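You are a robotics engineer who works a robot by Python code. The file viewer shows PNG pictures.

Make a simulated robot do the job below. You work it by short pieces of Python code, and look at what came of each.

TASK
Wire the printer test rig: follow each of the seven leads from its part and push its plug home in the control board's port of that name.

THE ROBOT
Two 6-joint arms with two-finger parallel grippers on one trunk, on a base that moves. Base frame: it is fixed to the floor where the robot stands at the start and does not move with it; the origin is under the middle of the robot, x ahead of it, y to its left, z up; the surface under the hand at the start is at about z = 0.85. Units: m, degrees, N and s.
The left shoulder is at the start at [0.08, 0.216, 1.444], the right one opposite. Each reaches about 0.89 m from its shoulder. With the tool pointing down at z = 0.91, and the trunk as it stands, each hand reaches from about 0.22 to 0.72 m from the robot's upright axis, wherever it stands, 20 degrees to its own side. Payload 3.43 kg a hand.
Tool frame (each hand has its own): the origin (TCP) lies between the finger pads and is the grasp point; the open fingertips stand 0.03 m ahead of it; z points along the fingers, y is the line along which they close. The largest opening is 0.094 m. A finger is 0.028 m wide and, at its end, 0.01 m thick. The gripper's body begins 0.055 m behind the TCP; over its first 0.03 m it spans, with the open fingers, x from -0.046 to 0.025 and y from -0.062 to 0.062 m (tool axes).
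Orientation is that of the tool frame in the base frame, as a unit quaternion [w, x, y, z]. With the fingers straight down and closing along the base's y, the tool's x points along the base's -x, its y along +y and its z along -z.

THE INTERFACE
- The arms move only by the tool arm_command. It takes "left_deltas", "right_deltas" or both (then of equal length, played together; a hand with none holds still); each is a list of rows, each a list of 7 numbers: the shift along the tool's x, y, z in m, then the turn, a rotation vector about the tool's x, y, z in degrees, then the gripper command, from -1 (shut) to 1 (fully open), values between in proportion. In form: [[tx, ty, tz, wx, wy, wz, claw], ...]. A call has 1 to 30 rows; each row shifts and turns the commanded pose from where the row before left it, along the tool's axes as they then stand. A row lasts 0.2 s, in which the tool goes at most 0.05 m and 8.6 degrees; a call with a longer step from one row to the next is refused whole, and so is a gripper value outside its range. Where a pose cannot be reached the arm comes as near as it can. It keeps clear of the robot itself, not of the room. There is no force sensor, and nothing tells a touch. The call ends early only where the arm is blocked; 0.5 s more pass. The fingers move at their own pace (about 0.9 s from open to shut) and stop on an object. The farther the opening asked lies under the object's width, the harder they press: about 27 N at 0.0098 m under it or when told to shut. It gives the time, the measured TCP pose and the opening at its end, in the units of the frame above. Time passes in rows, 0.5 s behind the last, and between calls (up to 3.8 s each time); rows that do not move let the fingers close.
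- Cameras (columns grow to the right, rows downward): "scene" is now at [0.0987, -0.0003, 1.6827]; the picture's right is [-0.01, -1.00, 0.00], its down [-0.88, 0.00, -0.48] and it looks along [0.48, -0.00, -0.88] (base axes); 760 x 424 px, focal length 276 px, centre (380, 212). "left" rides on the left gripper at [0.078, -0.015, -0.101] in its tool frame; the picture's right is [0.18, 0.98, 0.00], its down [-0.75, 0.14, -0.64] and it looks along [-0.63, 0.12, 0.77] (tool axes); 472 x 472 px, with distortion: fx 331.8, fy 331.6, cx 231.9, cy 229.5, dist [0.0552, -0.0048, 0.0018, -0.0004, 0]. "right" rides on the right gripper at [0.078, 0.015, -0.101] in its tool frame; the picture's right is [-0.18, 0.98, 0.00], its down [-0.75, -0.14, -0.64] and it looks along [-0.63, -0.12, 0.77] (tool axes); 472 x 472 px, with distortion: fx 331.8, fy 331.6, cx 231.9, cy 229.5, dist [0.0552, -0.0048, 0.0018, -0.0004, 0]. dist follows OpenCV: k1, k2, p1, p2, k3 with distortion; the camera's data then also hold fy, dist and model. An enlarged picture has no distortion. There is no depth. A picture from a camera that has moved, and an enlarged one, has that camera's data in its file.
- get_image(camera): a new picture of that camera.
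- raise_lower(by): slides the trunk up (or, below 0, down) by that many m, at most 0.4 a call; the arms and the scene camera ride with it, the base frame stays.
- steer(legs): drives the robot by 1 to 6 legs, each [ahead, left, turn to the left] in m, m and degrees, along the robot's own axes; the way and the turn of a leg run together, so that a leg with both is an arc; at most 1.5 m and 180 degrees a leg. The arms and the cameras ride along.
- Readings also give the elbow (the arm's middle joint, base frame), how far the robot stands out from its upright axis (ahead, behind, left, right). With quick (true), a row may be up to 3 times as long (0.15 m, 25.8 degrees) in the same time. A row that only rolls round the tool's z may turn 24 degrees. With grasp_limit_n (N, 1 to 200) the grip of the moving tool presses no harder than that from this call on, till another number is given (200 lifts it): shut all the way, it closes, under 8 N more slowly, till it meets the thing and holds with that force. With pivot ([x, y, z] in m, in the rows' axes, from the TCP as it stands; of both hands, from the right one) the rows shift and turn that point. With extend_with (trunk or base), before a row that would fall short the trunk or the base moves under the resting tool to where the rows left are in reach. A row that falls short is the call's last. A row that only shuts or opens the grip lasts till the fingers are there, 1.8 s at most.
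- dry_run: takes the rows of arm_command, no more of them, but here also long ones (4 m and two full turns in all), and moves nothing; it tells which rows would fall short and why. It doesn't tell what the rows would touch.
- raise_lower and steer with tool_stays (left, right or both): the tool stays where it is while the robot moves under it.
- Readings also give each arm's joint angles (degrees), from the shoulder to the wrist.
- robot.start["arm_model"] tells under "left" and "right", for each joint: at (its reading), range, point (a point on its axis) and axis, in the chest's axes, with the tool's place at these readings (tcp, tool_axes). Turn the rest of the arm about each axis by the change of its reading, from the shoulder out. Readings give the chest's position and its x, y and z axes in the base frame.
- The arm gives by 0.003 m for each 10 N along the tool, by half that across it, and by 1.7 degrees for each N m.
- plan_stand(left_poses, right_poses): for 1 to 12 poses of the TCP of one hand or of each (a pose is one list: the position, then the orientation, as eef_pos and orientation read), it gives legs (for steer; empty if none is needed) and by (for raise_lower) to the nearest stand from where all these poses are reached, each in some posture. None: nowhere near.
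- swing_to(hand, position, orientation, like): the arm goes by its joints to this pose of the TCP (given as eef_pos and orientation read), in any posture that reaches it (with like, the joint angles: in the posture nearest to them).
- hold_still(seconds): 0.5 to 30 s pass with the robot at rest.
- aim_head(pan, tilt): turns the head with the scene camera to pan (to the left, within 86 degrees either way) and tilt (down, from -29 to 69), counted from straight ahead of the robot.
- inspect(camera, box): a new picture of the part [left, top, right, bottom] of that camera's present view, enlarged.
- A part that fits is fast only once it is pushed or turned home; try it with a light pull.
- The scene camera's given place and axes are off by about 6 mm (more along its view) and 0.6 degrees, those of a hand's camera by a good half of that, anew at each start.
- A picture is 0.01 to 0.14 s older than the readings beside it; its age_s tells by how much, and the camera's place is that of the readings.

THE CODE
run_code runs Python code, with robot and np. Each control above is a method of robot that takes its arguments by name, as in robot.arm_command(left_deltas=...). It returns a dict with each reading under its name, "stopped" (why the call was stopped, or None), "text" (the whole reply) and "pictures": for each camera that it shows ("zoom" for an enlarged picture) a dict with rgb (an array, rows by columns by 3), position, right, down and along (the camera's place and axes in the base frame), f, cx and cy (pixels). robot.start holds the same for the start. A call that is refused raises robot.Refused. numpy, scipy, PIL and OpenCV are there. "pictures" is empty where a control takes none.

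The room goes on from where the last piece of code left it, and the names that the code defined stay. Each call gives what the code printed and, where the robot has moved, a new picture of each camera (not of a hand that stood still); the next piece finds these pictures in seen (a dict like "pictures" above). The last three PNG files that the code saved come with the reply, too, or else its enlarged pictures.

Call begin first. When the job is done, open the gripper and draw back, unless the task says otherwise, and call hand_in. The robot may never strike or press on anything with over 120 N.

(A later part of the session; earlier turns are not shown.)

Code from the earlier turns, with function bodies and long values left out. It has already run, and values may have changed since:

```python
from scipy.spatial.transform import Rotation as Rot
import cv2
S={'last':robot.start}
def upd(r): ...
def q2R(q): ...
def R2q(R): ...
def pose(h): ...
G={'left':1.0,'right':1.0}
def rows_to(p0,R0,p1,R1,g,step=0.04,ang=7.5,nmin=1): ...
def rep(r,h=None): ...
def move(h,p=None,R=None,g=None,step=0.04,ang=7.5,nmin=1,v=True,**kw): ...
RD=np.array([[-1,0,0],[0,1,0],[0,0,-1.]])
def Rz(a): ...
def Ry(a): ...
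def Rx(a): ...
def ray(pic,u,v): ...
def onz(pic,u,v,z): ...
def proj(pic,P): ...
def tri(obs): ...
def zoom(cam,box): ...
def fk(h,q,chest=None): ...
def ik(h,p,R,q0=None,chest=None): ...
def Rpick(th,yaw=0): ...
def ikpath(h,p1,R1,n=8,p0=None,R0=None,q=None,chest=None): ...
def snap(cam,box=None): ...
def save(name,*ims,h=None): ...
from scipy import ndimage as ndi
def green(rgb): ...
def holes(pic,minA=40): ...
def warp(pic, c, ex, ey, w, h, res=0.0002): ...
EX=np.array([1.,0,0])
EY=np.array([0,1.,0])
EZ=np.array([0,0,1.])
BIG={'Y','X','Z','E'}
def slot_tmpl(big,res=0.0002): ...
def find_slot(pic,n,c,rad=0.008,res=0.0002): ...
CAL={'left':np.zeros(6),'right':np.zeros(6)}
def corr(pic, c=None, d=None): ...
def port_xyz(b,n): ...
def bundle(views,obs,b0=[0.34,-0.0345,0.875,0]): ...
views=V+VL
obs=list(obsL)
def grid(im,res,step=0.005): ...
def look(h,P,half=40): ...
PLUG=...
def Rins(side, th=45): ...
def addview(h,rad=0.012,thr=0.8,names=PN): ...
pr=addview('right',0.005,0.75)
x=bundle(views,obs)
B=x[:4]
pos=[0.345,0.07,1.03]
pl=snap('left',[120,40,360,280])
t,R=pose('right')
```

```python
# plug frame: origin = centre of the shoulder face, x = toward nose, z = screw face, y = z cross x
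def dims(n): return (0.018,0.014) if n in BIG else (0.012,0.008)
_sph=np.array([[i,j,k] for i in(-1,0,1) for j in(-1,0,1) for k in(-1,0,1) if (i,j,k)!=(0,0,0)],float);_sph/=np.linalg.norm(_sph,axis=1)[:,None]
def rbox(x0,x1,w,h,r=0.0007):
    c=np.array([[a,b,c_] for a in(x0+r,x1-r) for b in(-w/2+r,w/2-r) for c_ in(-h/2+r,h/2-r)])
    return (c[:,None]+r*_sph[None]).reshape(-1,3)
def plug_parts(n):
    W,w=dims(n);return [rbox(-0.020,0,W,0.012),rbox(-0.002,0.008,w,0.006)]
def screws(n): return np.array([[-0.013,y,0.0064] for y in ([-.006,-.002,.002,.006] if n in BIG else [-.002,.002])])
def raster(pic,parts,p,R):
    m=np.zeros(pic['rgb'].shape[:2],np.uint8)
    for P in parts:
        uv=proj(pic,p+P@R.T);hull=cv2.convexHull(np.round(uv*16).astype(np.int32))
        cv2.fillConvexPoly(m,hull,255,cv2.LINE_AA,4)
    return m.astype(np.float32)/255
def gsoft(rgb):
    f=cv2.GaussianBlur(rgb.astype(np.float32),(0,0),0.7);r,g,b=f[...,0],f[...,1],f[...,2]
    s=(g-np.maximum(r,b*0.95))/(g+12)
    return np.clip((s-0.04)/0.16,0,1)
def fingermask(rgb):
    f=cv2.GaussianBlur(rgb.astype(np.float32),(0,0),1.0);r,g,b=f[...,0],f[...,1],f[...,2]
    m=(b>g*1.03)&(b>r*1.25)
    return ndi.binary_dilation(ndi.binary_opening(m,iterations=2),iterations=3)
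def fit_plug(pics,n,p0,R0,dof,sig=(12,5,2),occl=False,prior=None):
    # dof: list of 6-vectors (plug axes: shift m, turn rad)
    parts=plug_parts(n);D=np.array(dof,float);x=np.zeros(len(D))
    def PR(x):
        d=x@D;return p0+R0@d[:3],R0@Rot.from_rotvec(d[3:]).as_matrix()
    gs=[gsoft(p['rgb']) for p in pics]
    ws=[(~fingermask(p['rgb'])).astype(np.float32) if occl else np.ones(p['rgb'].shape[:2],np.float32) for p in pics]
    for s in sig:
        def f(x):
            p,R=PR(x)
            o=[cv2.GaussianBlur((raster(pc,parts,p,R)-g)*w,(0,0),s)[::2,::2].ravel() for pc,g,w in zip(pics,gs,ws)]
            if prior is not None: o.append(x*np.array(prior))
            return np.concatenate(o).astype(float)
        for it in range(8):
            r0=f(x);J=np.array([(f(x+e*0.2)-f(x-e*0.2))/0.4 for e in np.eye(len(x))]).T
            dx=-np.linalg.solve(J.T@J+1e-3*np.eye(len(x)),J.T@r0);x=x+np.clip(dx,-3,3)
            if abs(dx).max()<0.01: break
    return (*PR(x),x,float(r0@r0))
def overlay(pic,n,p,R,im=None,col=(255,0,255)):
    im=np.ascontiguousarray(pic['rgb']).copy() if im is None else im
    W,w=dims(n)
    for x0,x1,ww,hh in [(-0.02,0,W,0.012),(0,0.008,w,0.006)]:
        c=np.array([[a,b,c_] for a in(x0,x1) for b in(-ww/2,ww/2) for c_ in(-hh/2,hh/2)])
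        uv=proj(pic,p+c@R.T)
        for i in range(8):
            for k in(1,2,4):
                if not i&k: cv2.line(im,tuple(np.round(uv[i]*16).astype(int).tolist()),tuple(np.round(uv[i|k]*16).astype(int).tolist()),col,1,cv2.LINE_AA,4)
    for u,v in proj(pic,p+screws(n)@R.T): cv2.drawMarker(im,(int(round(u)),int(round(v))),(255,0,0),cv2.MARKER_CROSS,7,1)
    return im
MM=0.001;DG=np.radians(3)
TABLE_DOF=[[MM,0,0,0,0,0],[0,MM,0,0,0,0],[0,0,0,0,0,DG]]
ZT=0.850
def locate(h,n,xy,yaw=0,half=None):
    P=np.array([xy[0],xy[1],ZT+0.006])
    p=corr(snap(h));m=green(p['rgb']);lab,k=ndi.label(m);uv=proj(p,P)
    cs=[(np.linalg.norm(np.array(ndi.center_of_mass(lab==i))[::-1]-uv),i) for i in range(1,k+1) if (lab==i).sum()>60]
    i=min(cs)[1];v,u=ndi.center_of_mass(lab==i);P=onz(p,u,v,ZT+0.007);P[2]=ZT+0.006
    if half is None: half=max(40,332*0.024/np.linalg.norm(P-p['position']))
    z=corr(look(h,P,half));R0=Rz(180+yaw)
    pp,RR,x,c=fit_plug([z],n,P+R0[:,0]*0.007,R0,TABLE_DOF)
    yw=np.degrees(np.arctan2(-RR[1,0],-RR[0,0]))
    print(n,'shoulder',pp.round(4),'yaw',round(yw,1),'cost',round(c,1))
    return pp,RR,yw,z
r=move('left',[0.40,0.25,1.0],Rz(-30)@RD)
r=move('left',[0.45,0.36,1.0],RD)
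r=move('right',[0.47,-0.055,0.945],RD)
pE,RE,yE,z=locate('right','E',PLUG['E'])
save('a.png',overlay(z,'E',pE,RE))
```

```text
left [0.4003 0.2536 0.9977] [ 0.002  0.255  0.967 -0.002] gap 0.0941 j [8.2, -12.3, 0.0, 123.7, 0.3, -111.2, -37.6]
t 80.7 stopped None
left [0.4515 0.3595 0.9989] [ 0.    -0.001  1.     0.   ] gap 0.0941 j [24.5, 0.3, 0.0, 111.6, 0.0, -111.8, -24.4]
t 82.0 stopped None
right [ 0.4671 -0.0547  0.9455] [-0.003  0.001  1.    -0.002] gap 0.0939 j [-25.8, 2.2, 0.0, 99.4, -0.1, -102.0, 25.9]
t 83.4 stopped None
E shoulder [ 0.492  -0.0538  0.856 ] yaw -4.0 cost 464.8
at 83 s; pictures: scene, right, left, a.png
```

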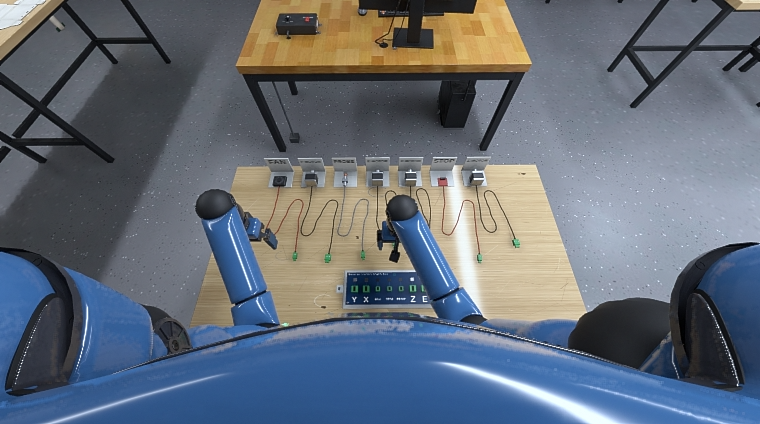

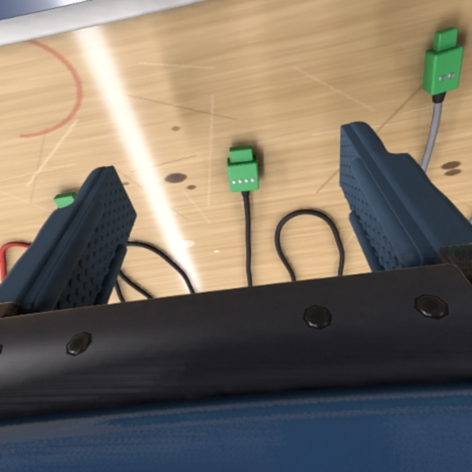

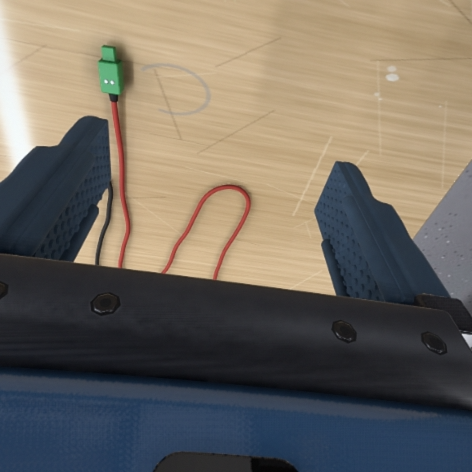

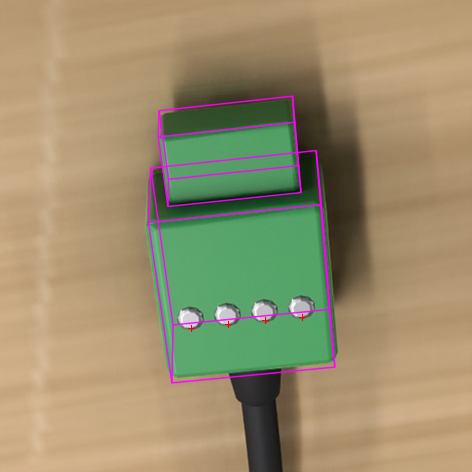

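```python
def screws(n): return np.array([[-0.012,y,0.0064] for y in ([-.006,-.002,.002,.006] if n in BIG else [-.002,.002])])
def gap2g(w): return float(-1+2*w/0.094)
def err(h,p,R):
    p0,R0=pose(h);return (np.array(p)-p0),np.degrees(Rot.from_matrix(R@R0.T).as_rotvec())
def goto(h,p,R,g=None,tol=0.0008,atol=0.5,it=4,v=True,**kw):
    r=move(h,p,R,g,v=False,**kw)
    for i in range(it):
        if r['stopped']: break
        e,a=err(h,p,R)
        if v: print('  err',(e*1000).round(1),a.round(2))
        if np.linalg.norm(e)<tol and np.linalg.norm(a)<atol: break
        if np.linalg.norm(e)>0.008: print('FAR',r['text']);break
        r=move(h,p,R,v=False)
    e,a=err(h,p,R);print(h,'at',pose(h)[0].round(4),'err',(e*1000).round(1),a.round(2),'gap',r[h+'_finger_gap'],r['stopped'] or '')
    return r
c=pE+RE@[-0.010,0,0];Rg=Rz(yE)@RD
r=goto('right',[c[0],c[1],0.905],Rg,gap2g(0.04))
pE2,RE2,yE2,z=locate('right','E',c[:2],yE)
save('a.png',overlay(z,'E',pE2,RE2))
```

```text
err [-0.1  1.4  0.4] [-0.23  0.01  0.13]
  err [-1.1  0.4 -0.2] [-0.23  0.12  0.13]
  err [-0.  -0.5  0.4] [-0.23 -0.11 -0.45]
  err [ 0.2  1.  -0.5] [ 0.34 -0.13  0.02]
right at [ 0.5016 -0.0557  0.9051] err [ 0.4  1.2 -0.1] [-0.1   0.35  0.13] gap 0.0399 
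E shoulder [ 0.4912 -0.0539  0.856 ] yaw -4.2 cost 503.4
at 87 s; pictures: scene, right, a.png
```

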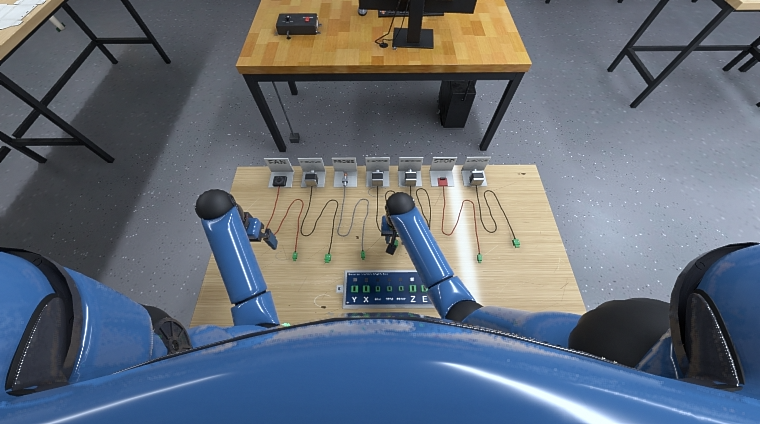

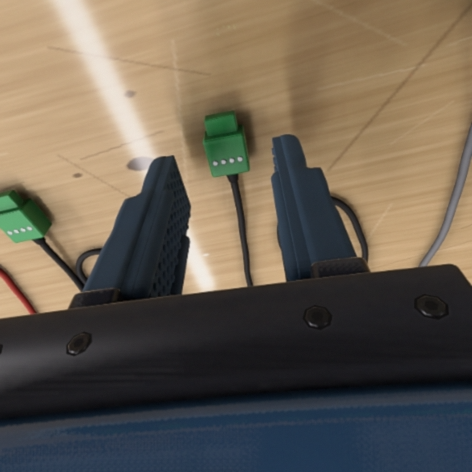

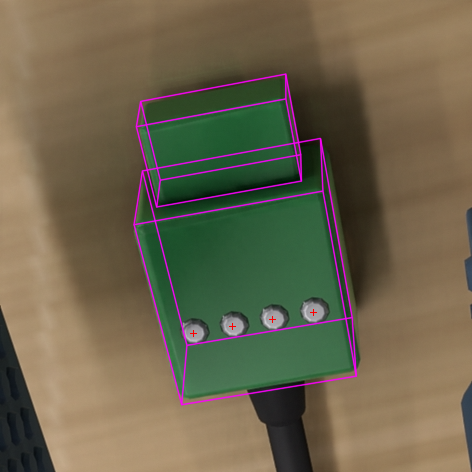

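```python
def grip(h,g,**kw):
    G[h]=g;r=upd(robot.arm_command(**{h+'_deltas':[[0,0,0,0,0,0,float(g)]]},**kw));print('gap',r[h+'_finger_gap'],r['stopped']);return r
c=pE2+RE2@[-0.010,0,0]
r=goto('right',[c[0],c[1],0.8835],Rg,step=0.01,it=1)
r=grip('right',-1)
g1=snap('right')
r=move('right',[c[0],c[1],0.895],Rg,step=0.01)
r=move('right',[0.46,-0.09,0.895],Rz(3)@RD,step=0.015)
g2=snap('right');save('a.png',g1,g2)
```

```text
err [-1.2 -2.2  2. ] [ 0.1  -0.35  0.13]
right at [ 0.5017 -0.0538  0.8848] err [-0.5 -0.8 -1.3] [0.01 0.34 0.13] gap 0.0399 
gap 0.0181 None
right [ 0.5018 -0.055   0.8953] [-0.001  0.033  0.999  0.   ] gap 0.0181 j [-23.5, 7.2, 0.0, 84.4, 0.0, -91.6, 27.4]
t 90.3 stopped None
right [ 0.4621 -0.0898  0.895 ] [ 0.001 -0.024  1.     0.   ] gap 0.0181 j [-21.1, -1.0, 0.0, 94.0, 0.1, -92.9, 18.4]
t 91.6 stopped None
at 92 s; pictures: scene, right, a.png
```

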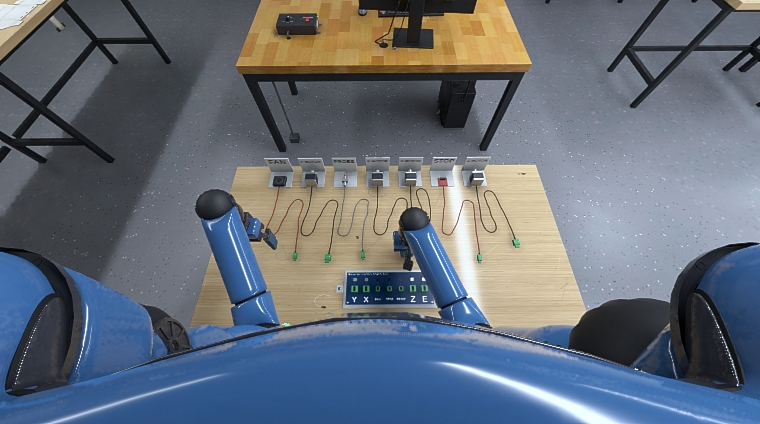

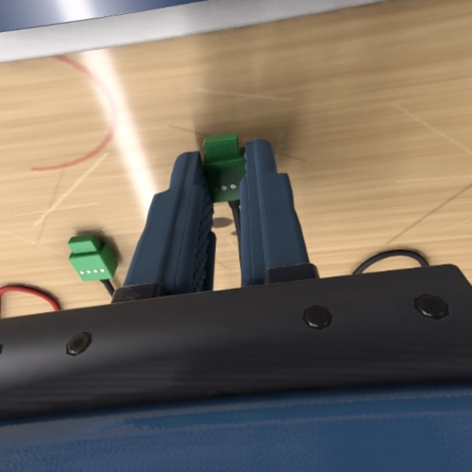

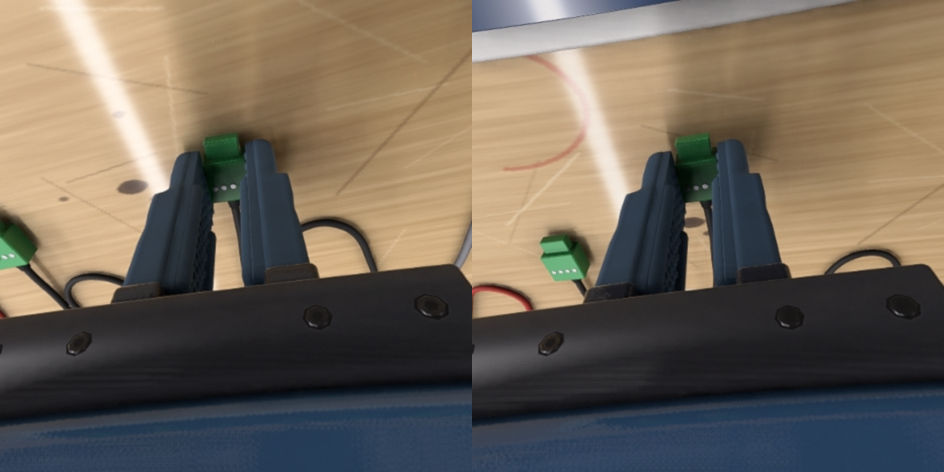

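```python
r=goto('right',[0.46,-0.09,0.8852],Rz(3)@RD,step=0.01,it=0)
r=grip('right',gap2g(0.04))
r=move('right',[0.46,-0.09,0.93],step=0.02)
def pick_pose(psh,yaw,th=45,back=0.0153,up=0.0012):
    R=Rpick(th,yaw);apex=np.array([psh[0],psh[1],ZT+up])+Rz(yaw)@[back,0,0]
    return apex-R@[-0.014,0,0.030],R
def feas(h,psh,yaw,th=45,chest=None):
    out=[];C=S['last']['chest position'] if chest is None else chest
    for cz in np.arange(1.2,1.511,0.02):
        p,R=pick_pose(psh,yaw,th)
        q,e=ik(h,p,R,q0=[0,40,0,30,0,-110,0],chest=[C[0],C[1],cz])
        if e<0.0003: out.append((round(float(cz),2),int(q[3]),int(q[5])))
    return out
for h,n,p,yaw in [('left','X',(0.45,-0.16),0),('left','X',(0.45,-0.16),15),('left','X',(0.5,-0.17),20),('right','X',(0.5,-0.17),0),('right','Z',(0.45,-0.40),0),('right','Z',(0.488,-0.46),15),('right','E',(0.45,-0.09),3),('right','PROBE',(0.45,0.058),0),('left','FAN',(0.447,0.282),3),('left','Y',(0.442,0.173),-6)]:
    print(h,n,p,yaw,feas(h,p,yaw))
```

```text
right at [ 0.4585 -0.0888  0.8855] err [ 1.5 -1.2 -0.3] [ 0.    0.   -0.32] gap 0.0181 
gap 0.0402 None
right [ 0.4593 -0.09    0.9312] [ 0.    -0.029  1.     0.   ] gap 0.0402 j [-21.1, -1.4, 0.0, 100.8, 0.1, -99.3, 17.9]
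t 94.2 stopped None
left X (0.45, -0.16) 0 [(1.32, 24, -113)]
left X (0.45, -0.16) 15 [(1.34, 41, -112), (1.36, 34, -108), (1.38, 21, -101)]
left X (0.5, -0.17) 20 [(1.28, 36, -113), (1.3, 29, -109)]
right X (0.5, -0.17) 0 [(1.44, 26, -111)]
right Z (0.45, -0.4) 0 [(1.46, 29, -108)]
right Z (0.488, -0.46) 15 [(1.4, 36, -112), (1.42, 24, -105)]
right E (0.45, -0.09) 3 [(1.46, 39, -114), (1.48, 26, -106)]
right PROBE (0.45, 0.058) 0 [(1.4, 33, -113), (1.42, 16, -103)]
left FAN (0.447, 0.282) 3 [(1.48, 38, -112), (1.5, 23, -103)]
left Y (0.442, 0.173) -6 [(1.48, 42, -114), (1.5, 31, -107)]
at 94 s; pictures: scene, right
```

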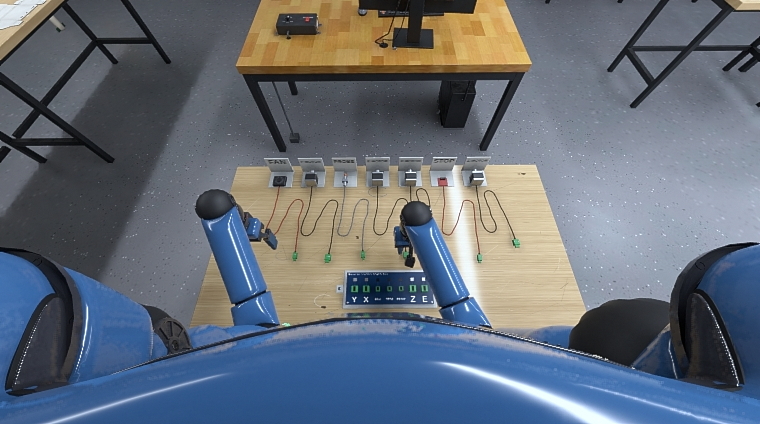

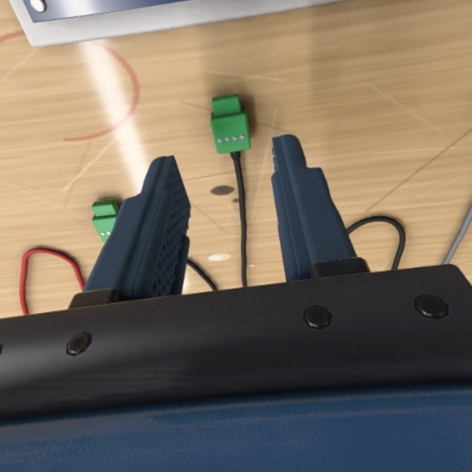

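```python
PLUG['E']=(0.459,-0.089)
print(feas('left',(0.46,-0.18),25))
def shift_plug(h,n,xy,yaw,y0=0):
    move(h,[PLUG[n][0]-0.01,PLUG[n][1],0.93],Rz(y0)@RD,gap2g(0.045),v=False)
    robot.hold_still(seconds=0.5)
    p,R,yw,z=locate(h,n,PLUG[n],y0)
    c=p+R@[-0.010,0,0];Rg=Rz(yw)@RD
    goto(h,[c[0],c[1],0.903],Rg,it=1,v=False)
    goto(h,[c[0],c[1],0.884],Rg,step=0.01,it=1,v=False)
    z0=pose(h)[0][2]
    r=grip(h,-1)
    if abs(r[h+'_finger_gap']-dims(n)[0])>0.002: print('BAD GRIP');return z,p,R
    move(h,[c[0],c[1],0.895],Rg,step=0.01,v=False)
    move(h,[xy[0],xy[1],0.895],Rz(yaw)@RD,step=0.015,ang=5,v=False)
    goto(h,[xy[0],xy[1],z0+0.0003],Rz(yaw)@RD,step=0.01,it=0,v=False)
    grip(h,gap2g(0.04));move(h,[xy[0],xy[1],0.93],step=0.02,v=False);PLUG[n]=tuple(xy)
    return z,p,R
z,p,R=shift_plug('right','X',(0.469,-0.176),25)
save('a.png',overlay(z,'X',p,R))
```

```text
[(1.3, 54, -114), (1.32, 49, -111), (1.34, 44, -107), (1.36, 37, -104), (1.38, 28, -98)]
X shoulder [ 0.505  -0.1755  0.856 ] yaw -0.1 cost 528.3
right at [ 0.5143 -0.1773  0.903 ] err [0.7 1.8 0. ] [ 0.11 -0.   -0.09] gap 0.0449 
right at [ 0.5165 -0.1757  0.884 ] err [-1.5  0.2  0. ] [-0.34 -0.11 -0.09] gap 0.0449 
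gap 0.018 None
right at [ 0.4719 -0.1757  0.8836] err [-2.9 -0.3  0.7] [ 0.09  0.14 -0.07] gap 0.018 
gap 0.0402 None
at 104 s; pictures: scene, right, a.png
```

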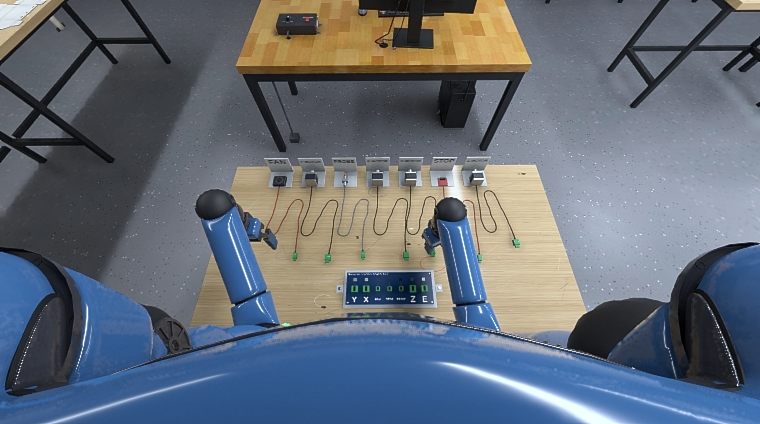

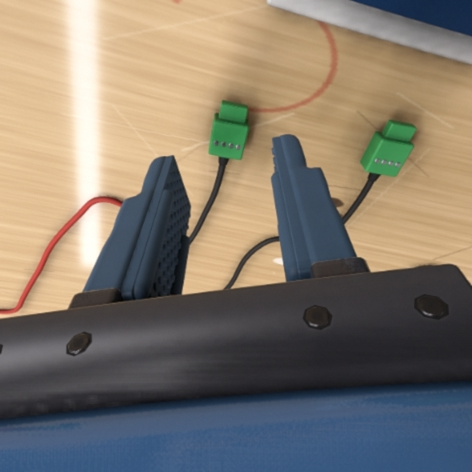

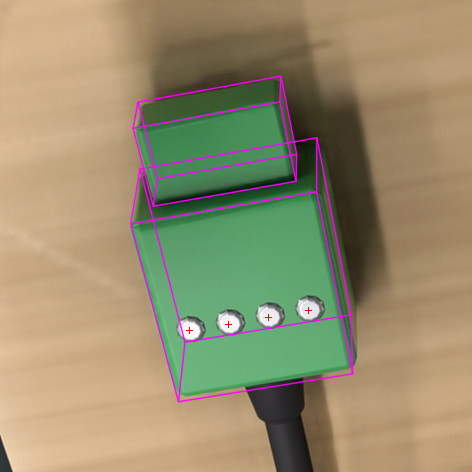

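```python
pX,RX,yX,z=locate('right','X',PLUG['X'],10);PLUG['X']=tuple((pX+RX@[-.01,0,0])[:2]);print(feas('left',pX,yX))
r=move('right',[0.45,-0.34,0.97],RD,1.0)
def trunk_to(z,**kw):
    by=z-S['last']['chest position'][2];by=min(by,S['last']['trunk travel left (down, up)'][1])
    if abs(by)>0.002: r=upd(robot.raise_lower(by=float(by),**kw));print('chest',r['chest position'],r['stopped'])
def best_trunk(h,psh,yaw,th=45,elbow=27):
    C=S['last']['chest position'];p,R=pick_pose(psh,yaw,th);best=None
    for cz in np.arange(1.2,1.508,0.004):
        q,e=ik(h,p,R,q0=[0,40,0,30,0,-110,0],chest=[C[0],C[1],cz])
        if e<0.0003 and (best is None or abs(q[3]-elbow)<abs(best[1][3]-elbow)): best=(cz,q)
    return best
r=move('left',[0.44,0.28,0.94],RD,gap2g(0.04));robot.hold_still(seconds=0.5)
pF,RF,yF,z=locate('left','FAN',PLUG['FAN'])
cz,q=best_trunk('left',pF,yF);print(cz,q)
trunk_to(cz)
p,R=pick_pose(pF,yF)
print(ikpath('left',p+[0,0,0.018],R,6))
save('a.png',overlay(z,'FAN',pF,RF))
```

```text
X shoulder [ 0.4608 -0.1762  0.856 ] yaw 2.4 cost 591.6
[]
right [ 0.4487 -0.3419  0.9713] [0.002 0.001 1.    0.005] gap 0.0938 j [22.1, -2.2, 0.0, 109.0, 0.6, -106.7, -21.8]
t 106.0 stopped None
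left [0.4412 0.2805 0.9407] [-0.001 -0.001  1.    -0.001] gap 0.0399 j [12.0, -6.6, 0.0, 108.3, 0.1, -101.9, -11.9]
t 107.2 stopped None
FAN shoulder [0.4478 0.2832 0.856 ] yaw 2.5 cost 381.4
1.4960000000000002 [   9.    33.7    0.    26.9   -4.8 -105.4   -5.9]
chest [0.0547, 0.0013, 1.4936] None
[(array([  10.9,   -1.8,    0. ,  101.9,   -1.1, -107.6,  -10.7]), 0.0), (array([  10.2,    3.1,    0. ,   93.7,   -2.2, -111.8,   -9.9]), 0.0), (array([   9.7,    8.2,    0. ,   84.3,   -3.2, -114.8,   -9.2]), 0.0), (array([   9.2,   14. ,    0. ,   71.7,   -3.9, -115. ,   -8.4]), 0.0075), (array([   8.9,   21. ,    0. ,   56.9,   -4.5, -115. ,   -7.4]), 0.0072), (array([   8.6,   28.9,    0. ,   39.8,   -4.8, -113.5,   -6.3]), 0.0)]
at 109 s; pictures: scene, right, left, a.png
```

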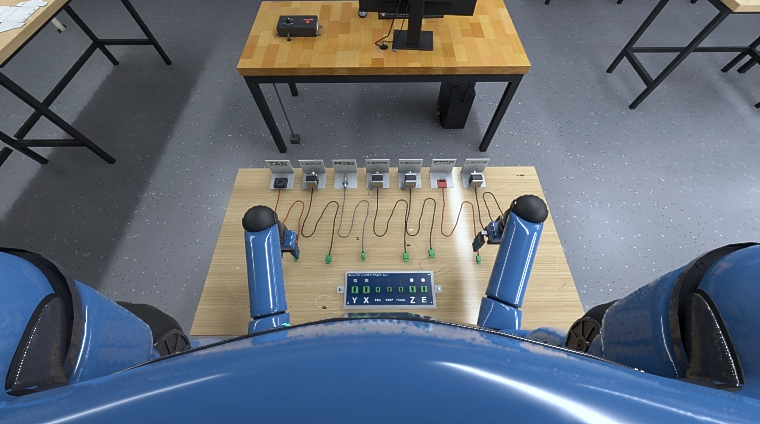

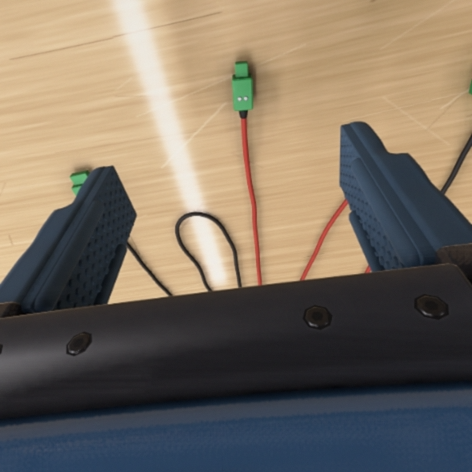

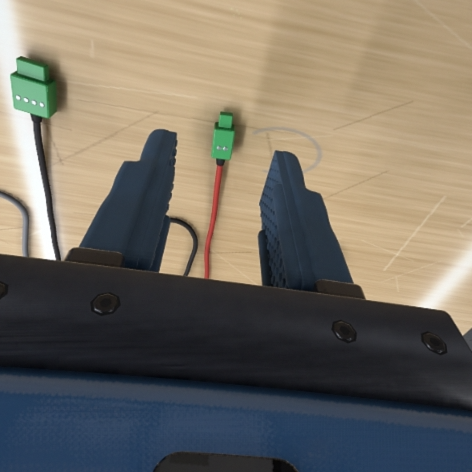

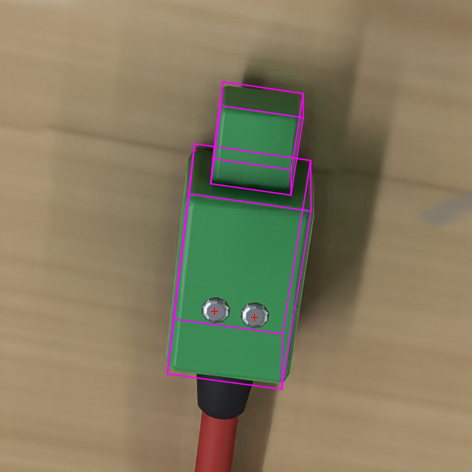

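```python
HULL=np.array([[x_,y_,0.03] for x_ in(-.014,.014) for y_ in(-.03,.03)]+[[x_,y_,z_] for x_ in(-.046,.025) for y_ in(-.062,.062) for z_ in(-.055,-.085)]+[[.101,0,-.115],[.086,0,-.096]])
def jpath(h,p1,R1,q_hint=None,n=None,via=None):
    p0,R0=pose(h);q0,_=ik(h,p0,R0)
    q1,e=ik(h,np.array(p1,float),R1,q_hint if q_hint is not None else q0)
    assert e<0.001,(q1,e)
    def ps(n):
        out=[fk(h,q0+(q1-q0)*i/n)[:2] for i in range(1,n)]
        return [(p0,R0)]+[(a,Rot.from_matrix(b).as_matrix()) for a,b in out]+[(np.array(p1,float),R1)]
    n=4
    while True:
        P=ps(n)
        if all(np.linalg.norm(a[0]-b[0])<0.03 and np.degrees(Rot.from_matrix(a[1].T@b[1]).magnitude())<6 for a,b in zip(P,P[1:])) and abs(q1-q0).max()/n<8: break
        n+=2
    return P,q0,q1
def lowest(P): return np.array([(p+HULL@R.T)[:,2].min() for p,R in P])
def runpath(h,P,g=None,v=True):
    if g is not None: G[h]=g
    rows=[]
    for a,b in zip(P,P[1:]): rows+=rows_to(a[0],a[1],b[0],b[1],G[h],0.045,8.4)
    while rows:
        r=upd(robot.arm_command(**{h+'_deltas':rows[:30]}));rows=rows[30:]
        if r['stopped'] or 'out of reach' in r['text']: print(r['text']);break
    if v: rep(r,h)
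    return r
def jmove(h,p1,R1,g=None,zmin=0.862,q_hint=None,v=True):
    P,q0,q1=jpath(h,p1,R1,q_hint);lo=lowest(P)
    if lo[1:-1].min()<zmin: print('too low',lo.round(3),q0,q1);raise RuntimeError('low')
    return runpath(h,P,g,v)
P,q0,q1=jpath('left',p+[0,0,0.018],R);print(q0,q1,lowest(P).round(3),[a[0][0].round(3) for a in P])
```

```text
[  11.8   -6.7    0.   108.9    0.2 -102.4  -11.7] [   8.6   28.9    0.    39.8   -4.8 -113.5   -6.3] [0.926 0.907 0.891 0.878 0.868 0.86  0.856 0.855 0.857 0.861 0.869] [np.float64(0.44), np.float64(0.448), np.float64(0.454), np.float64(0.46), np.float64(0.465), np.float64(0.469), np.float64(0.472), np.float64(0.474), np.float64(0.475), np.float64(0.475), np.float64(0.474)]
at 109 s; pictures: none, as the robot has not moved
```

```python
def bpath(h,p1,R1,lim=113.5,start=None):
    p0,R0=pose(h) if start is None else start;p1=np.array(p1,float);rv=Rot.from_matrix(R0.T@R1).as_rotvec()
    n=max(6,int(np.ceil(np.degrees(np.linalg.norm(rv))/5)),int(np.ceil(np.linalg.norm(p1-p0)/0.025)))
    C=np.array(S['last']['chest position']);sh=C+[0.08,0.216 if h=='left' else -0.216,0]
    d=(p0+p1)/2-sh;d[2]=0;d/=np.linalg.norm(d)
    for bl in [0,0.01,0.02,0.03,0.04,0.05,0.06,0.08,-0.01,-0.02]:
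        P=[(p0+(p1-p0)*i/n+d*bl*np.sin(np.pi*i/n),R0@Rot.from_rotvec(rv*i/n).as_matrix()) for i in range(n+1)]
        q=None;ok=True;qs=[]
        for i,(a,b) in enumerate(P[1:]):
            q,e=ik(h,a,b,q);qs.append(q)
            if e>0.0003 or (i<n-1 and (abs(q[5])>lim or q[3]<12)): ok=False;break
        if ok: return P,bl,qs
    raise RuntimeError('no path %s'%qs)
def bmove(h,p1,R1,g=None,v=True,**kw):
    P,bl,qs=bpath(h,p1,R1,**kw);lo=lowest(P)
    if v: print('bulge',bl,'low',lo.min().round(3),qs[-1])
    return runpath(h,P,g,v)
r=bmove('left',p+[0,0,0.016],R);robot.hold_still(seconds=0.5)
pF2,RF2,yF2,z=locate('left','FAN',PLUG['FAN'],yF)
save('a.png',overlay(z,'FAN',pF2,RF2))
```

```text
bulge 0.05 low 0.867 [   8.6   29.3    0.    38.8   -4.7 -112.9   -6.2]
left [0.4746 0.2833 0.898 ] [-0.385 -0.02   0.923 -0.005] gap 0.0399 j [8.6, 29.6, 0.0, 37.8, -5.1, -112.3, -6.1]
t 110.8 stopped None
FAN shoulder [0.4499 0.2834 0.856 ] yaw 3.1 cost 471.3
at 111 s; pictures: scene, left, a.png
```

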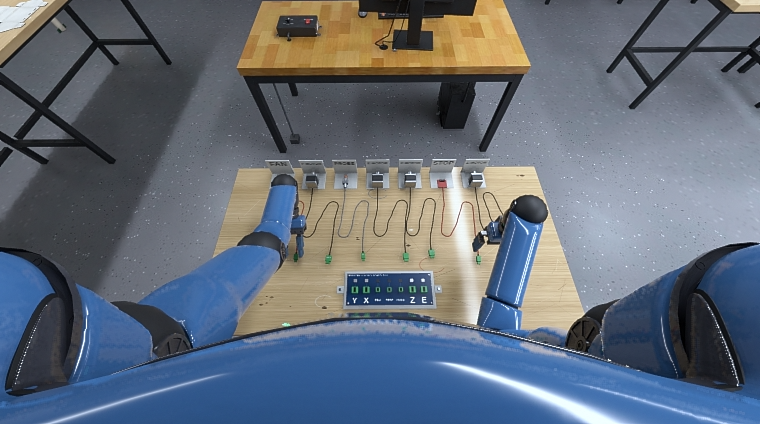

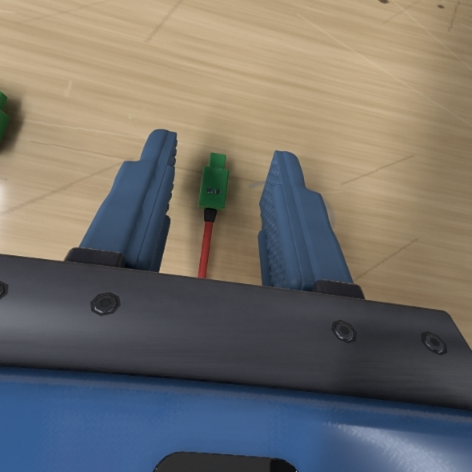

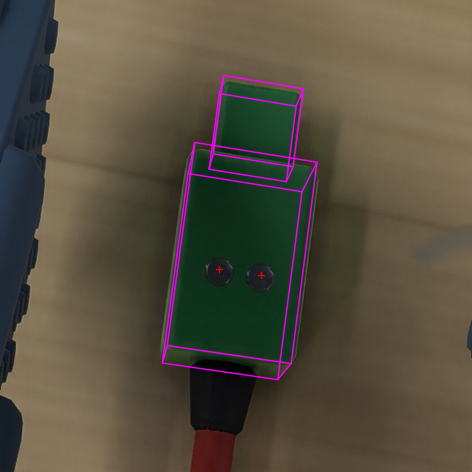

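```python
def planez(pa,pb,c,zs,w=0.05):
    out=[]
    for zz in zs:
        A=[cv2.cvtColor(warp(pp,[c[0],c[1],zz],-EY,-EX,int(w/0.0004),int(w/0.0004),0.0004),cv2.COLOR_RGB2GRAY).astype(np.float32) for pp in(pa,pb)]
        A=[cv2.GaussianBlur(a,(0,0),1.5)-cv2.GaussianBlur(a,(0,0),8) for a in A]
        out.append((A[0]*A[1]).sum()/np.sqrt((A[0]**2).sum()*(A[1]**2).sum()))
    i=int(np.argmax(out));return round(zs[i],4),round(float(out[i]),2)
D=x[16:].reshape(-1,6);VC=[corr(pp,None,D[j]) for j,pp in enumerate(views)]
zs=np.arange(0.844,0.857,0.0002)
for a_,b_,c_ in [(1,5,(0.27,0.07)),(1,2,(0.27,0.06)),(5,7,(0.275,0.07)),(13,14,(0.29,0.12)),(14,15,(0.29,0.13))]:
    print(a_,b_,planez(VC[a_],VC[b_],c_,zs,0.03))
p,R=pick_pose(pF2,yF2,back=0.0145)
r=goto('left',p,R,step=0.006,it=2)
robot.hold_still(seconds=0.5)
pF3,RF3,yF3,z=locate('left','FAN',PLUG['FAN'],yF)
t,Rt=pose('left');print('in tool',Rt.T@(pF3-t))
save('a.png',overlay(z,'FAN',pF3,RF3))
```

```text
1 5 (np.float64(0.844), 0.04)
1 2 (np.float64(0.8504), -0.04)
5 7 (np.float64(0.853), 0.9)
13 14 (np.float64(0.844), 0.37)
14 15 (np.float64(0.853), 0.49)
  err [-2.1 -1.  -0.7] [0.15 0.34 0.15]
  err [0.7 0.2 0.4] [ 0.26 -0.07 -0.51]
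left at [0.4753 0.2858 0.8821] err [ 0.3 -1.1  0.2] [-0.31 -0.19  0.22] gap 0.0399 
FAN shoulder [0.45  0.283 0.856] yaw 3.3 cost 695.8
in tool [-0.00058323 -0.0016867   0.03642176]
at 114 s; pictures: scene, left, a.png
```

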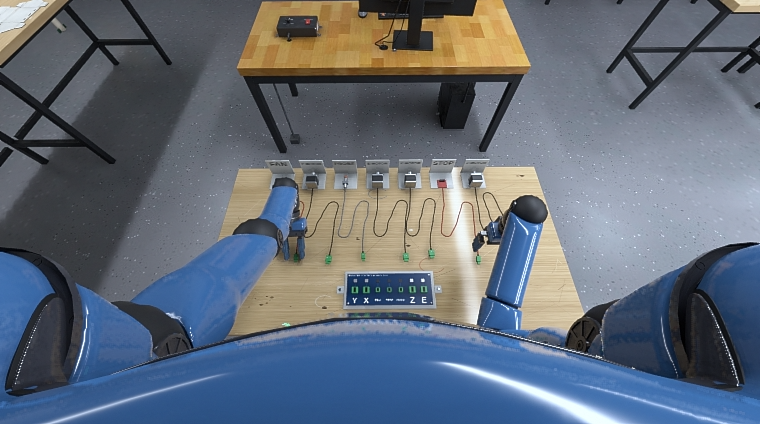

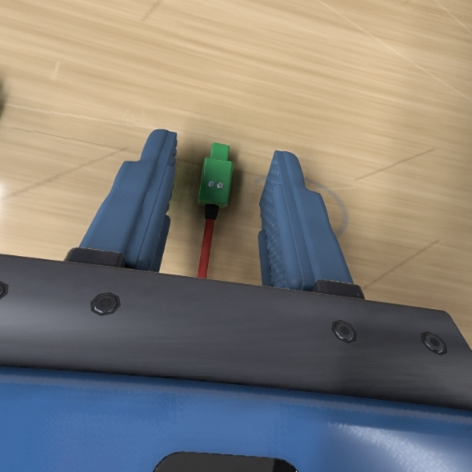

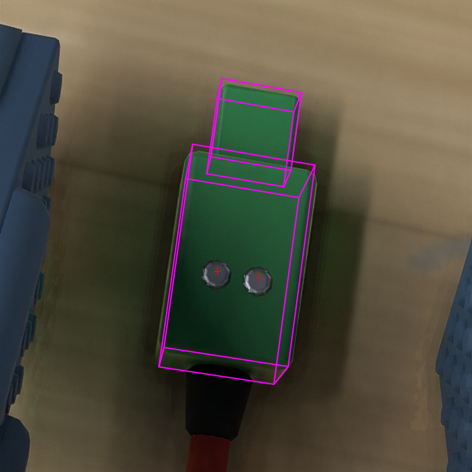

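```python
r=move('left',pose('left')[0]+[0,-0.001,0],v=False)
r=grip('left',-1);robot.hold_still(seconds=0.5)
g1=snap('left',[170,130,260,220]);tg=pose('left')
r=move('left',pose('left')[0]+[0.004,0,0.016],step=0.008)
g2=snap('left',[170,130,260,220])
save('a.png',g1,g2)
pt=port_xyz(B,'FAN')+[0.0,0.025,0.075];Ri=Rz(np.degrees(B[3]))@Rins(1)
P,bl,qs=bpath('left',[0.46,0.2,0.94],Rz(-30)@Rpick(10));print(bl,lowest(P).round(3),qs)
```

```text
gap 0.0119 None
left [0.4783 0.2839 0.8984] [-0.38  -0.024  0.924 -0.007] gap 0.0119 j [8.8, 30.3, 0.0, 36.6, -4.7, -111.4, -5.7]
t 117.1 stopped None
0.03 [0.867 0.87  0.874 0.877 0.881 0.885 0.889 0.893 0.898 0.903 0.908] [array([   7.3,   27.6,    0. ,   43.6,   -5. , -112.2,   -8.1]), array([   5.9,   25.2,    0. ,   50. ,   -5.1, -112.7,  -10.3]), array([   4.5,   22.7,    0. ,   56. ,   -5.3, -112.8,  -12.5]), array([   3.2,   20.2,    0. ,   62. ,   -5.4, -112.7,  -14.7]), array([   1.9,   17.4,    0. ,   68.1,   -5.4, -112.4,  -16.8]), array([   0.5,   14.3,    0. ,   74.3,   -5.3, -111.9,  -18.9]), array([  -0.8,   10.9,    0. ,   80.4,   -5.2, -111.2,  -20.8]), array([  -2.2,    7.4,    0. ,   86.5,   -5. , -110.1,  -22.6]), array([  -3.7,    3.7,    0. ,   92.3,   -4.7, -108.7,  -24.2]), array([  -5.2,    0. ,    0. ,   97.8,   -4.4, -106.9,  -25.7])]
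at 117 s; pictures: scene, left, a.png
```

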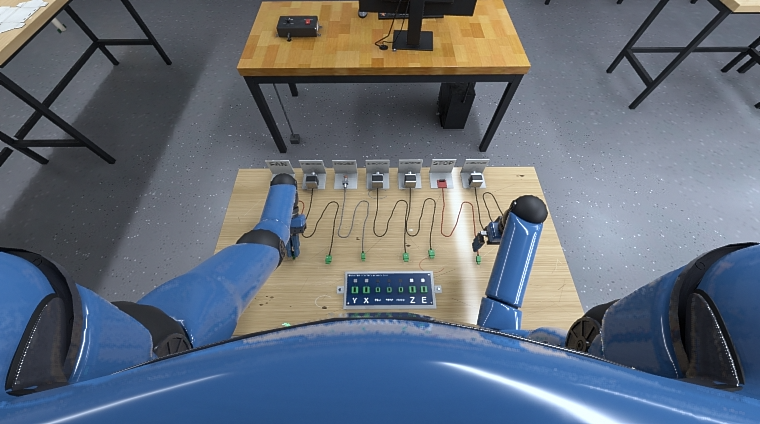

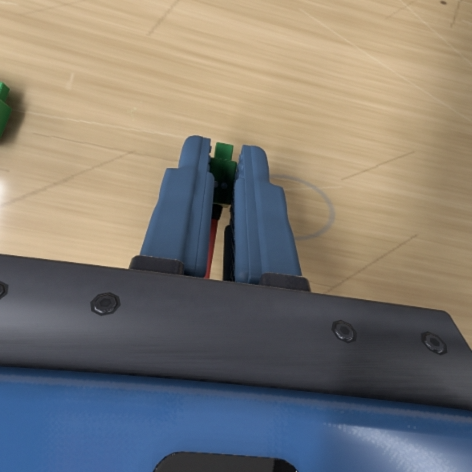

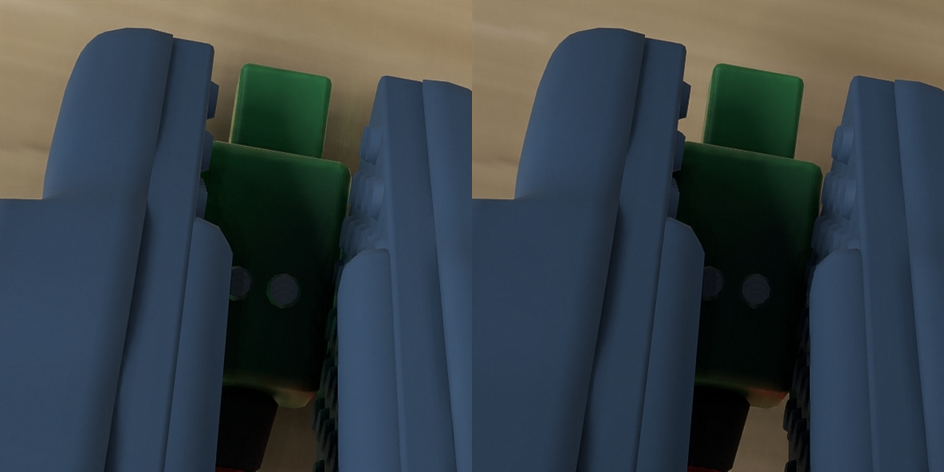

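```python
r=bmove('left',[0.46,0.22,0.95],Rz(-30)@Rpick(10))
pt=port_xyz(B,'FAN')+[0.0,0.026,0.075]
r=bmove('left',pt,Ri)
g3=snap('left',[170,130,260,220]);sc=snap('scene',[240,160,460,320])
save('a.png',g3,sc)
```

```text
bulge 0.03 low 0.867 [-2.000e+00 -1.000e-01  0.000e+00  9.970e+01 -4.900e+00 -1.084e+02
 -2.920e+01]
left [0.4603 0.2202 0.9495] [-0.087  0.261  0.961  0.023] gap 0.0119 j [-2.1, 0.3, 0.0, 99.4, -5.0, -108.9, -29.6]
t 119.5 stopped None
bulge 0 low 0.914 [-10.1 -22.1   0.  109.4  44.8 -80.9 -84.6]
left [0.3449 0.0327 0.9483] [ 0.273  0.651  0.655 -0.269] gap 0.0119 j [-10.2, -22.4, 0.0, 109.5, 44.9, -80.4, -84.6]
t 123.3 stopped None
at 123 s; pictures: scene, left, a.png
```

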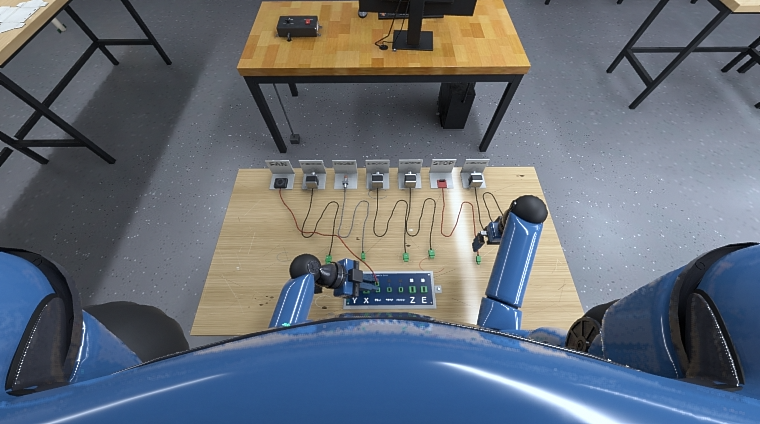

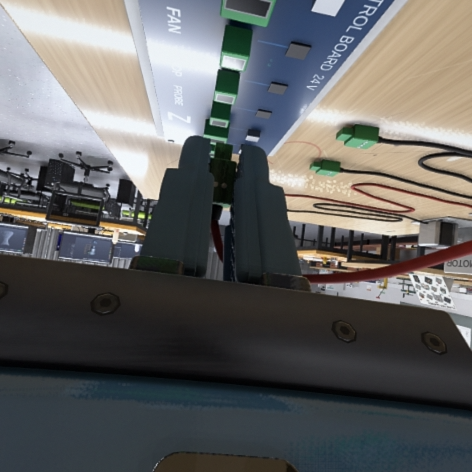

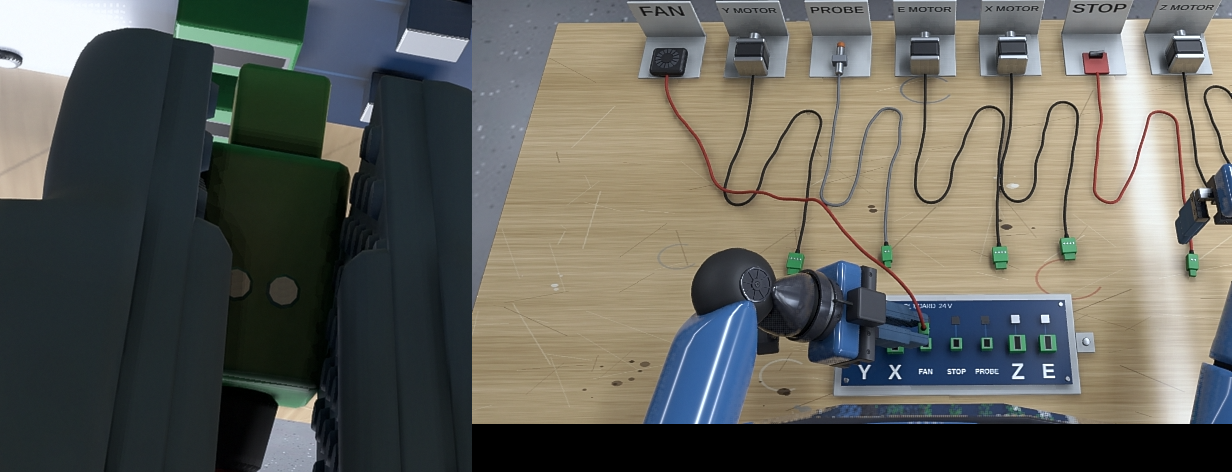

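```python
CAMT={}
for hh in ['left','right']:
    pp=corr(snap(hh));t,R=pp['tcp'];CAMT[hh]=(R.T@(pp['position']-t),R.T@np.array([pp['right'],pp['down'],pp['along']]).T)
def obs_pose(h,target,az,el,dist,row=105):
    # camera sits at azimuth az, elevation el from target
    d=-np.array([np.cos(np.radians(el))*np.cos(np.radians(az)),np.cos(np.radians(el))*np.sin(np.radians(az)),np.sin(np.radians(el))])
    c,M=CAMT[h];rt=M@np.array([0,(row-229.5)/331.6,1]);rt/=np.linalg.norm(rt)
    yw=np.cross(EZ,d);yw/=np.linalg.norm(yw)
    R=Rot.align_vectors([d,yw],[rt,[0,1,0]],weights=[100,1])[0].as_matrix()
    return np.array(target)-d*dist-R@c,R
T=port_xyz(B,'FAN')+[0,0,0.012]
for az in [-135,-120,-105,-70,-55,-40]:
  for el in [25,35,45]:
    p,R=obs_pose('right',T,az,el,0.25)
    q,e=ik('right',p,R,[0,-20,0,110,40,-90,-80])
    print(az,el,p.round(3),'wrist',(p-0.205*R[:,2]).round(2),q,e)
```

```text
-135 25 [ 0.276 -0.072  0.979] wrist [ 0.18 -0.19  1.12] [-32.7 -48.4   0.  125.3  22.5 -34.4 -28.9] 0.0
-135 35 [ 0.289 -0.06   0.996] wrist [ 0.21 -0.15  1.16] [-38.2 -42.6   0.  131.3   9.6 -53.7 -12.5] 0.0
-135 45 [ 0.303 -0.046  1.009] wrist [ 0.25 -0.12  1.19] [-40.5 -33.7   0.  133.5   5.9 -74.3  -7. ] 0.0
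-120 25 [ 0.299 -0.087  0.979] wrist [ 0.24 -0.22  1.12] [  3.3 -40.8   0.  123.4  45.6 -69.5 -77.8] 0.0
-120 35 [ 0.308 -0.072  0.996] wrist [ 0.26 -0.18  1.16] [-14.8 -37.4   0.  129.5  29.3 -70.3 -52.4] 0.0
-120 45 [ 0.318 -0.055  1.009] wrist [ 0.28 -0.14  1.19] [-27.2 -30.4   0.  131.9  17.1 -81.7 -34.5] 0.0
-105 25 [ 0.325 -0.096  0.979] wrist [ 0.3  -0.24  1.12] [  9.  -30.3   0.  118.9  46.  -88.5 -88. ] 0.0
-105 35 [ 0.329 -0.079  0.996] wrist [ 0.31 -0.2   1.16] [ -5.5 -29.    0.  125.5  34.8 -87.  -70.9] 0.0
-105 45 [ 0.335 -0.059  1.009] wrist [ 0.32 -0.15  1.19] [-19.3 -24.6   0.  128.6  23.4 -91.7 -54.6] 0.0
-70 25 [ 0.387 -0.088  0.979] wrist [ 0.45 -0.22  1.12] [   1.2   -6.7    0.   101.2   44.  -111.9 -103.4] 0.0
-70 35 [ 0.381 -0.072  0.996] wrist [ 0.43 -0.18  1.16] [  -6.7   -8.6    0.   110.3   36.4 -110.9  -95.2] 0.0
-70 45 [ 0.374 -0.053  1.009] wrist [ 0.42 -0.13  1.19] [ -16.4   -9.1    0.   116.5   27.4 -110.8  -86.6] 0.0
-55 25 [ 0.41  -0.074  0.979] wrist [ 0.51 -0.19  1.12] [  -5.1    1.7    0.    91.1   41.2 -115.  -111.7] 0.013
-55 35 [ 0.4   -0.06   0.996] wrist [ 0.48 -0.15  1.16] [ -11.1   -1.5    0.   102.1   34.5 -115.  -105.1] 0.009
-55 45 [ 0.389 -0.043  1.009] wrist [ 0.45 -0.11  1.19] [ -18.9   -3.5    0.   110.2   26.4 -115.   -98.5] 0.0057
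-40 25 [ 0.429 -0.054  0.979] wrist [ 0.55 -0.14  1.12] [ -11.6   10.2    0.    78.2   36.9 -115.  -122. ] 0.0333
-40 35 [ 0.415 -0.043  0.996] wrist [ 0.52 -0.11  1.16] [ -16.5    4.7    0.    92.7   31.2 -115.  -116. ] 0.0302
-40 45 [ 0.4   -0.03   1.009] wrist [ 0.48 -0.08  1.19] [ -22.7    0.8    0.   103.4   24.  -115.  -110.6] 0.0244
at 123 s; pictures: none, as the robot has not moved
```

```python
pG,RG=tg
inh=(RG.T@(pF3+[0,0,0]-pG),RG.T@RF3);inh[0][1]=0
print(inh[0],np.degrees(Rot.from_matrix(inh[1]).as_euler('xyz')))
def Rplug_goal(side):
    n=np.array([0,side,0.]);a=np.array([0,0,-1.]);return Rz(np.degrees(B[3]))@np.array([a,np.cross(n,a),n]).T
def inhand_nom(psh,th):
    # plug pose in tool: nose axis tilted th from the tool's z toward +x
    s,c=np.sin(np.radians(th)),np.cos(np.radians(th))
    a=np.array([c,0,s]);n=np.array([s,0,-c]);return np.array([psh[0],0,psh[2]]),np.array([a,np.cross(n,a),n]).T
th=np.degrees(np.arctan2(inh[1][2,0],inh[1][0,0]));print(th)
inh=inhand_nom(inh[0],th)
def tcp_for(n,side,inh,hgt,off=(0,0)):
    # hgt: nose tip above the port top
    R=Rplug_goal(side)@inh[1].T
    return port_xyz(B,n)+[off[0],off[1],hgt+0.008]-R@inh[0],R
p,R=obs_pose('right',T,-122,27,0.26)
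r=bmove('right',p,R)
p,R=tcp_for('FAN',1,inh,0.015)
r=goto('left',p,R,step=0.01,it=1)
robot.hold_still(seconds=0.5)
def pair(h,n,inh,halfH=55,halfO=32):
    o='right' if h=='left' else 'left';t,R=pose(h);c=(t+R@inh[0]+port_xyz(B,n))/2
    return corr(look(h,c,halfH)),corr(look(o,c,halfO)),(t+R@inh[0],R@inh[1])
def port_overlay(im,pic,n,col=(0,255,255)):
    c=port_xyz(B,n);hw=0.009 if n in BIG else 0.006;L=0.0075 if n in BIG else 0.0045;Rb=Rz(np.degrees(B[3]))
    for a,b in [(hw,hw),(L,0.0035)]:
        uv=proj(pic,c+np.array([[a,b,0],[a,-b,0],[-a,-b,0],[-a,b,0]])@Rb.T)
        cv2.polylines(im,[np.round(uv*16).astype(np.int32)],True,col,1,cv2.LINE_AA,4)
    return im
def gam(pic,g=0.65):
    q=dict(pic);q['rgb']=(255*(pic['rgb']/255.)**g).astype(np.uint8);return q
H,O,pp=pair('left','FAN',inh)
save('a.png',gam(H),gam(O))
save('b.png',*[port_overlay(overlay(gam(c),'FAN',*pp),c,'FAN') for c in (H,O)])
```

```text
[-0.00119104  0.          0.03442722] [-179.28281403  -44.69791494   -0.52508668]
44.69911793180547
bulge 0 low 0.949 [  1.5 -42.7   0.  126.4  42.7 -68.2 -73.2]
right [ 0.2924 -0.0891  0.9876] [ 0.314 -0.467  0.802  0.202] gap 0.0938 j [0.2, -42.6, 0.0, 126.8, 42.0, -67.5, -71.6]
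t 127.2 stopped None
  err [ 0.7  1.1 -2.7] [-0.22  0.02 -0.22]
left at [0.3449 0.0328 0.924 ] err [-0.8 -0.9 -1.8] [0.21 0.14 0.26] gap 0.0119
at 129 s; pictures: scene, right, left, a.png, b.png
```

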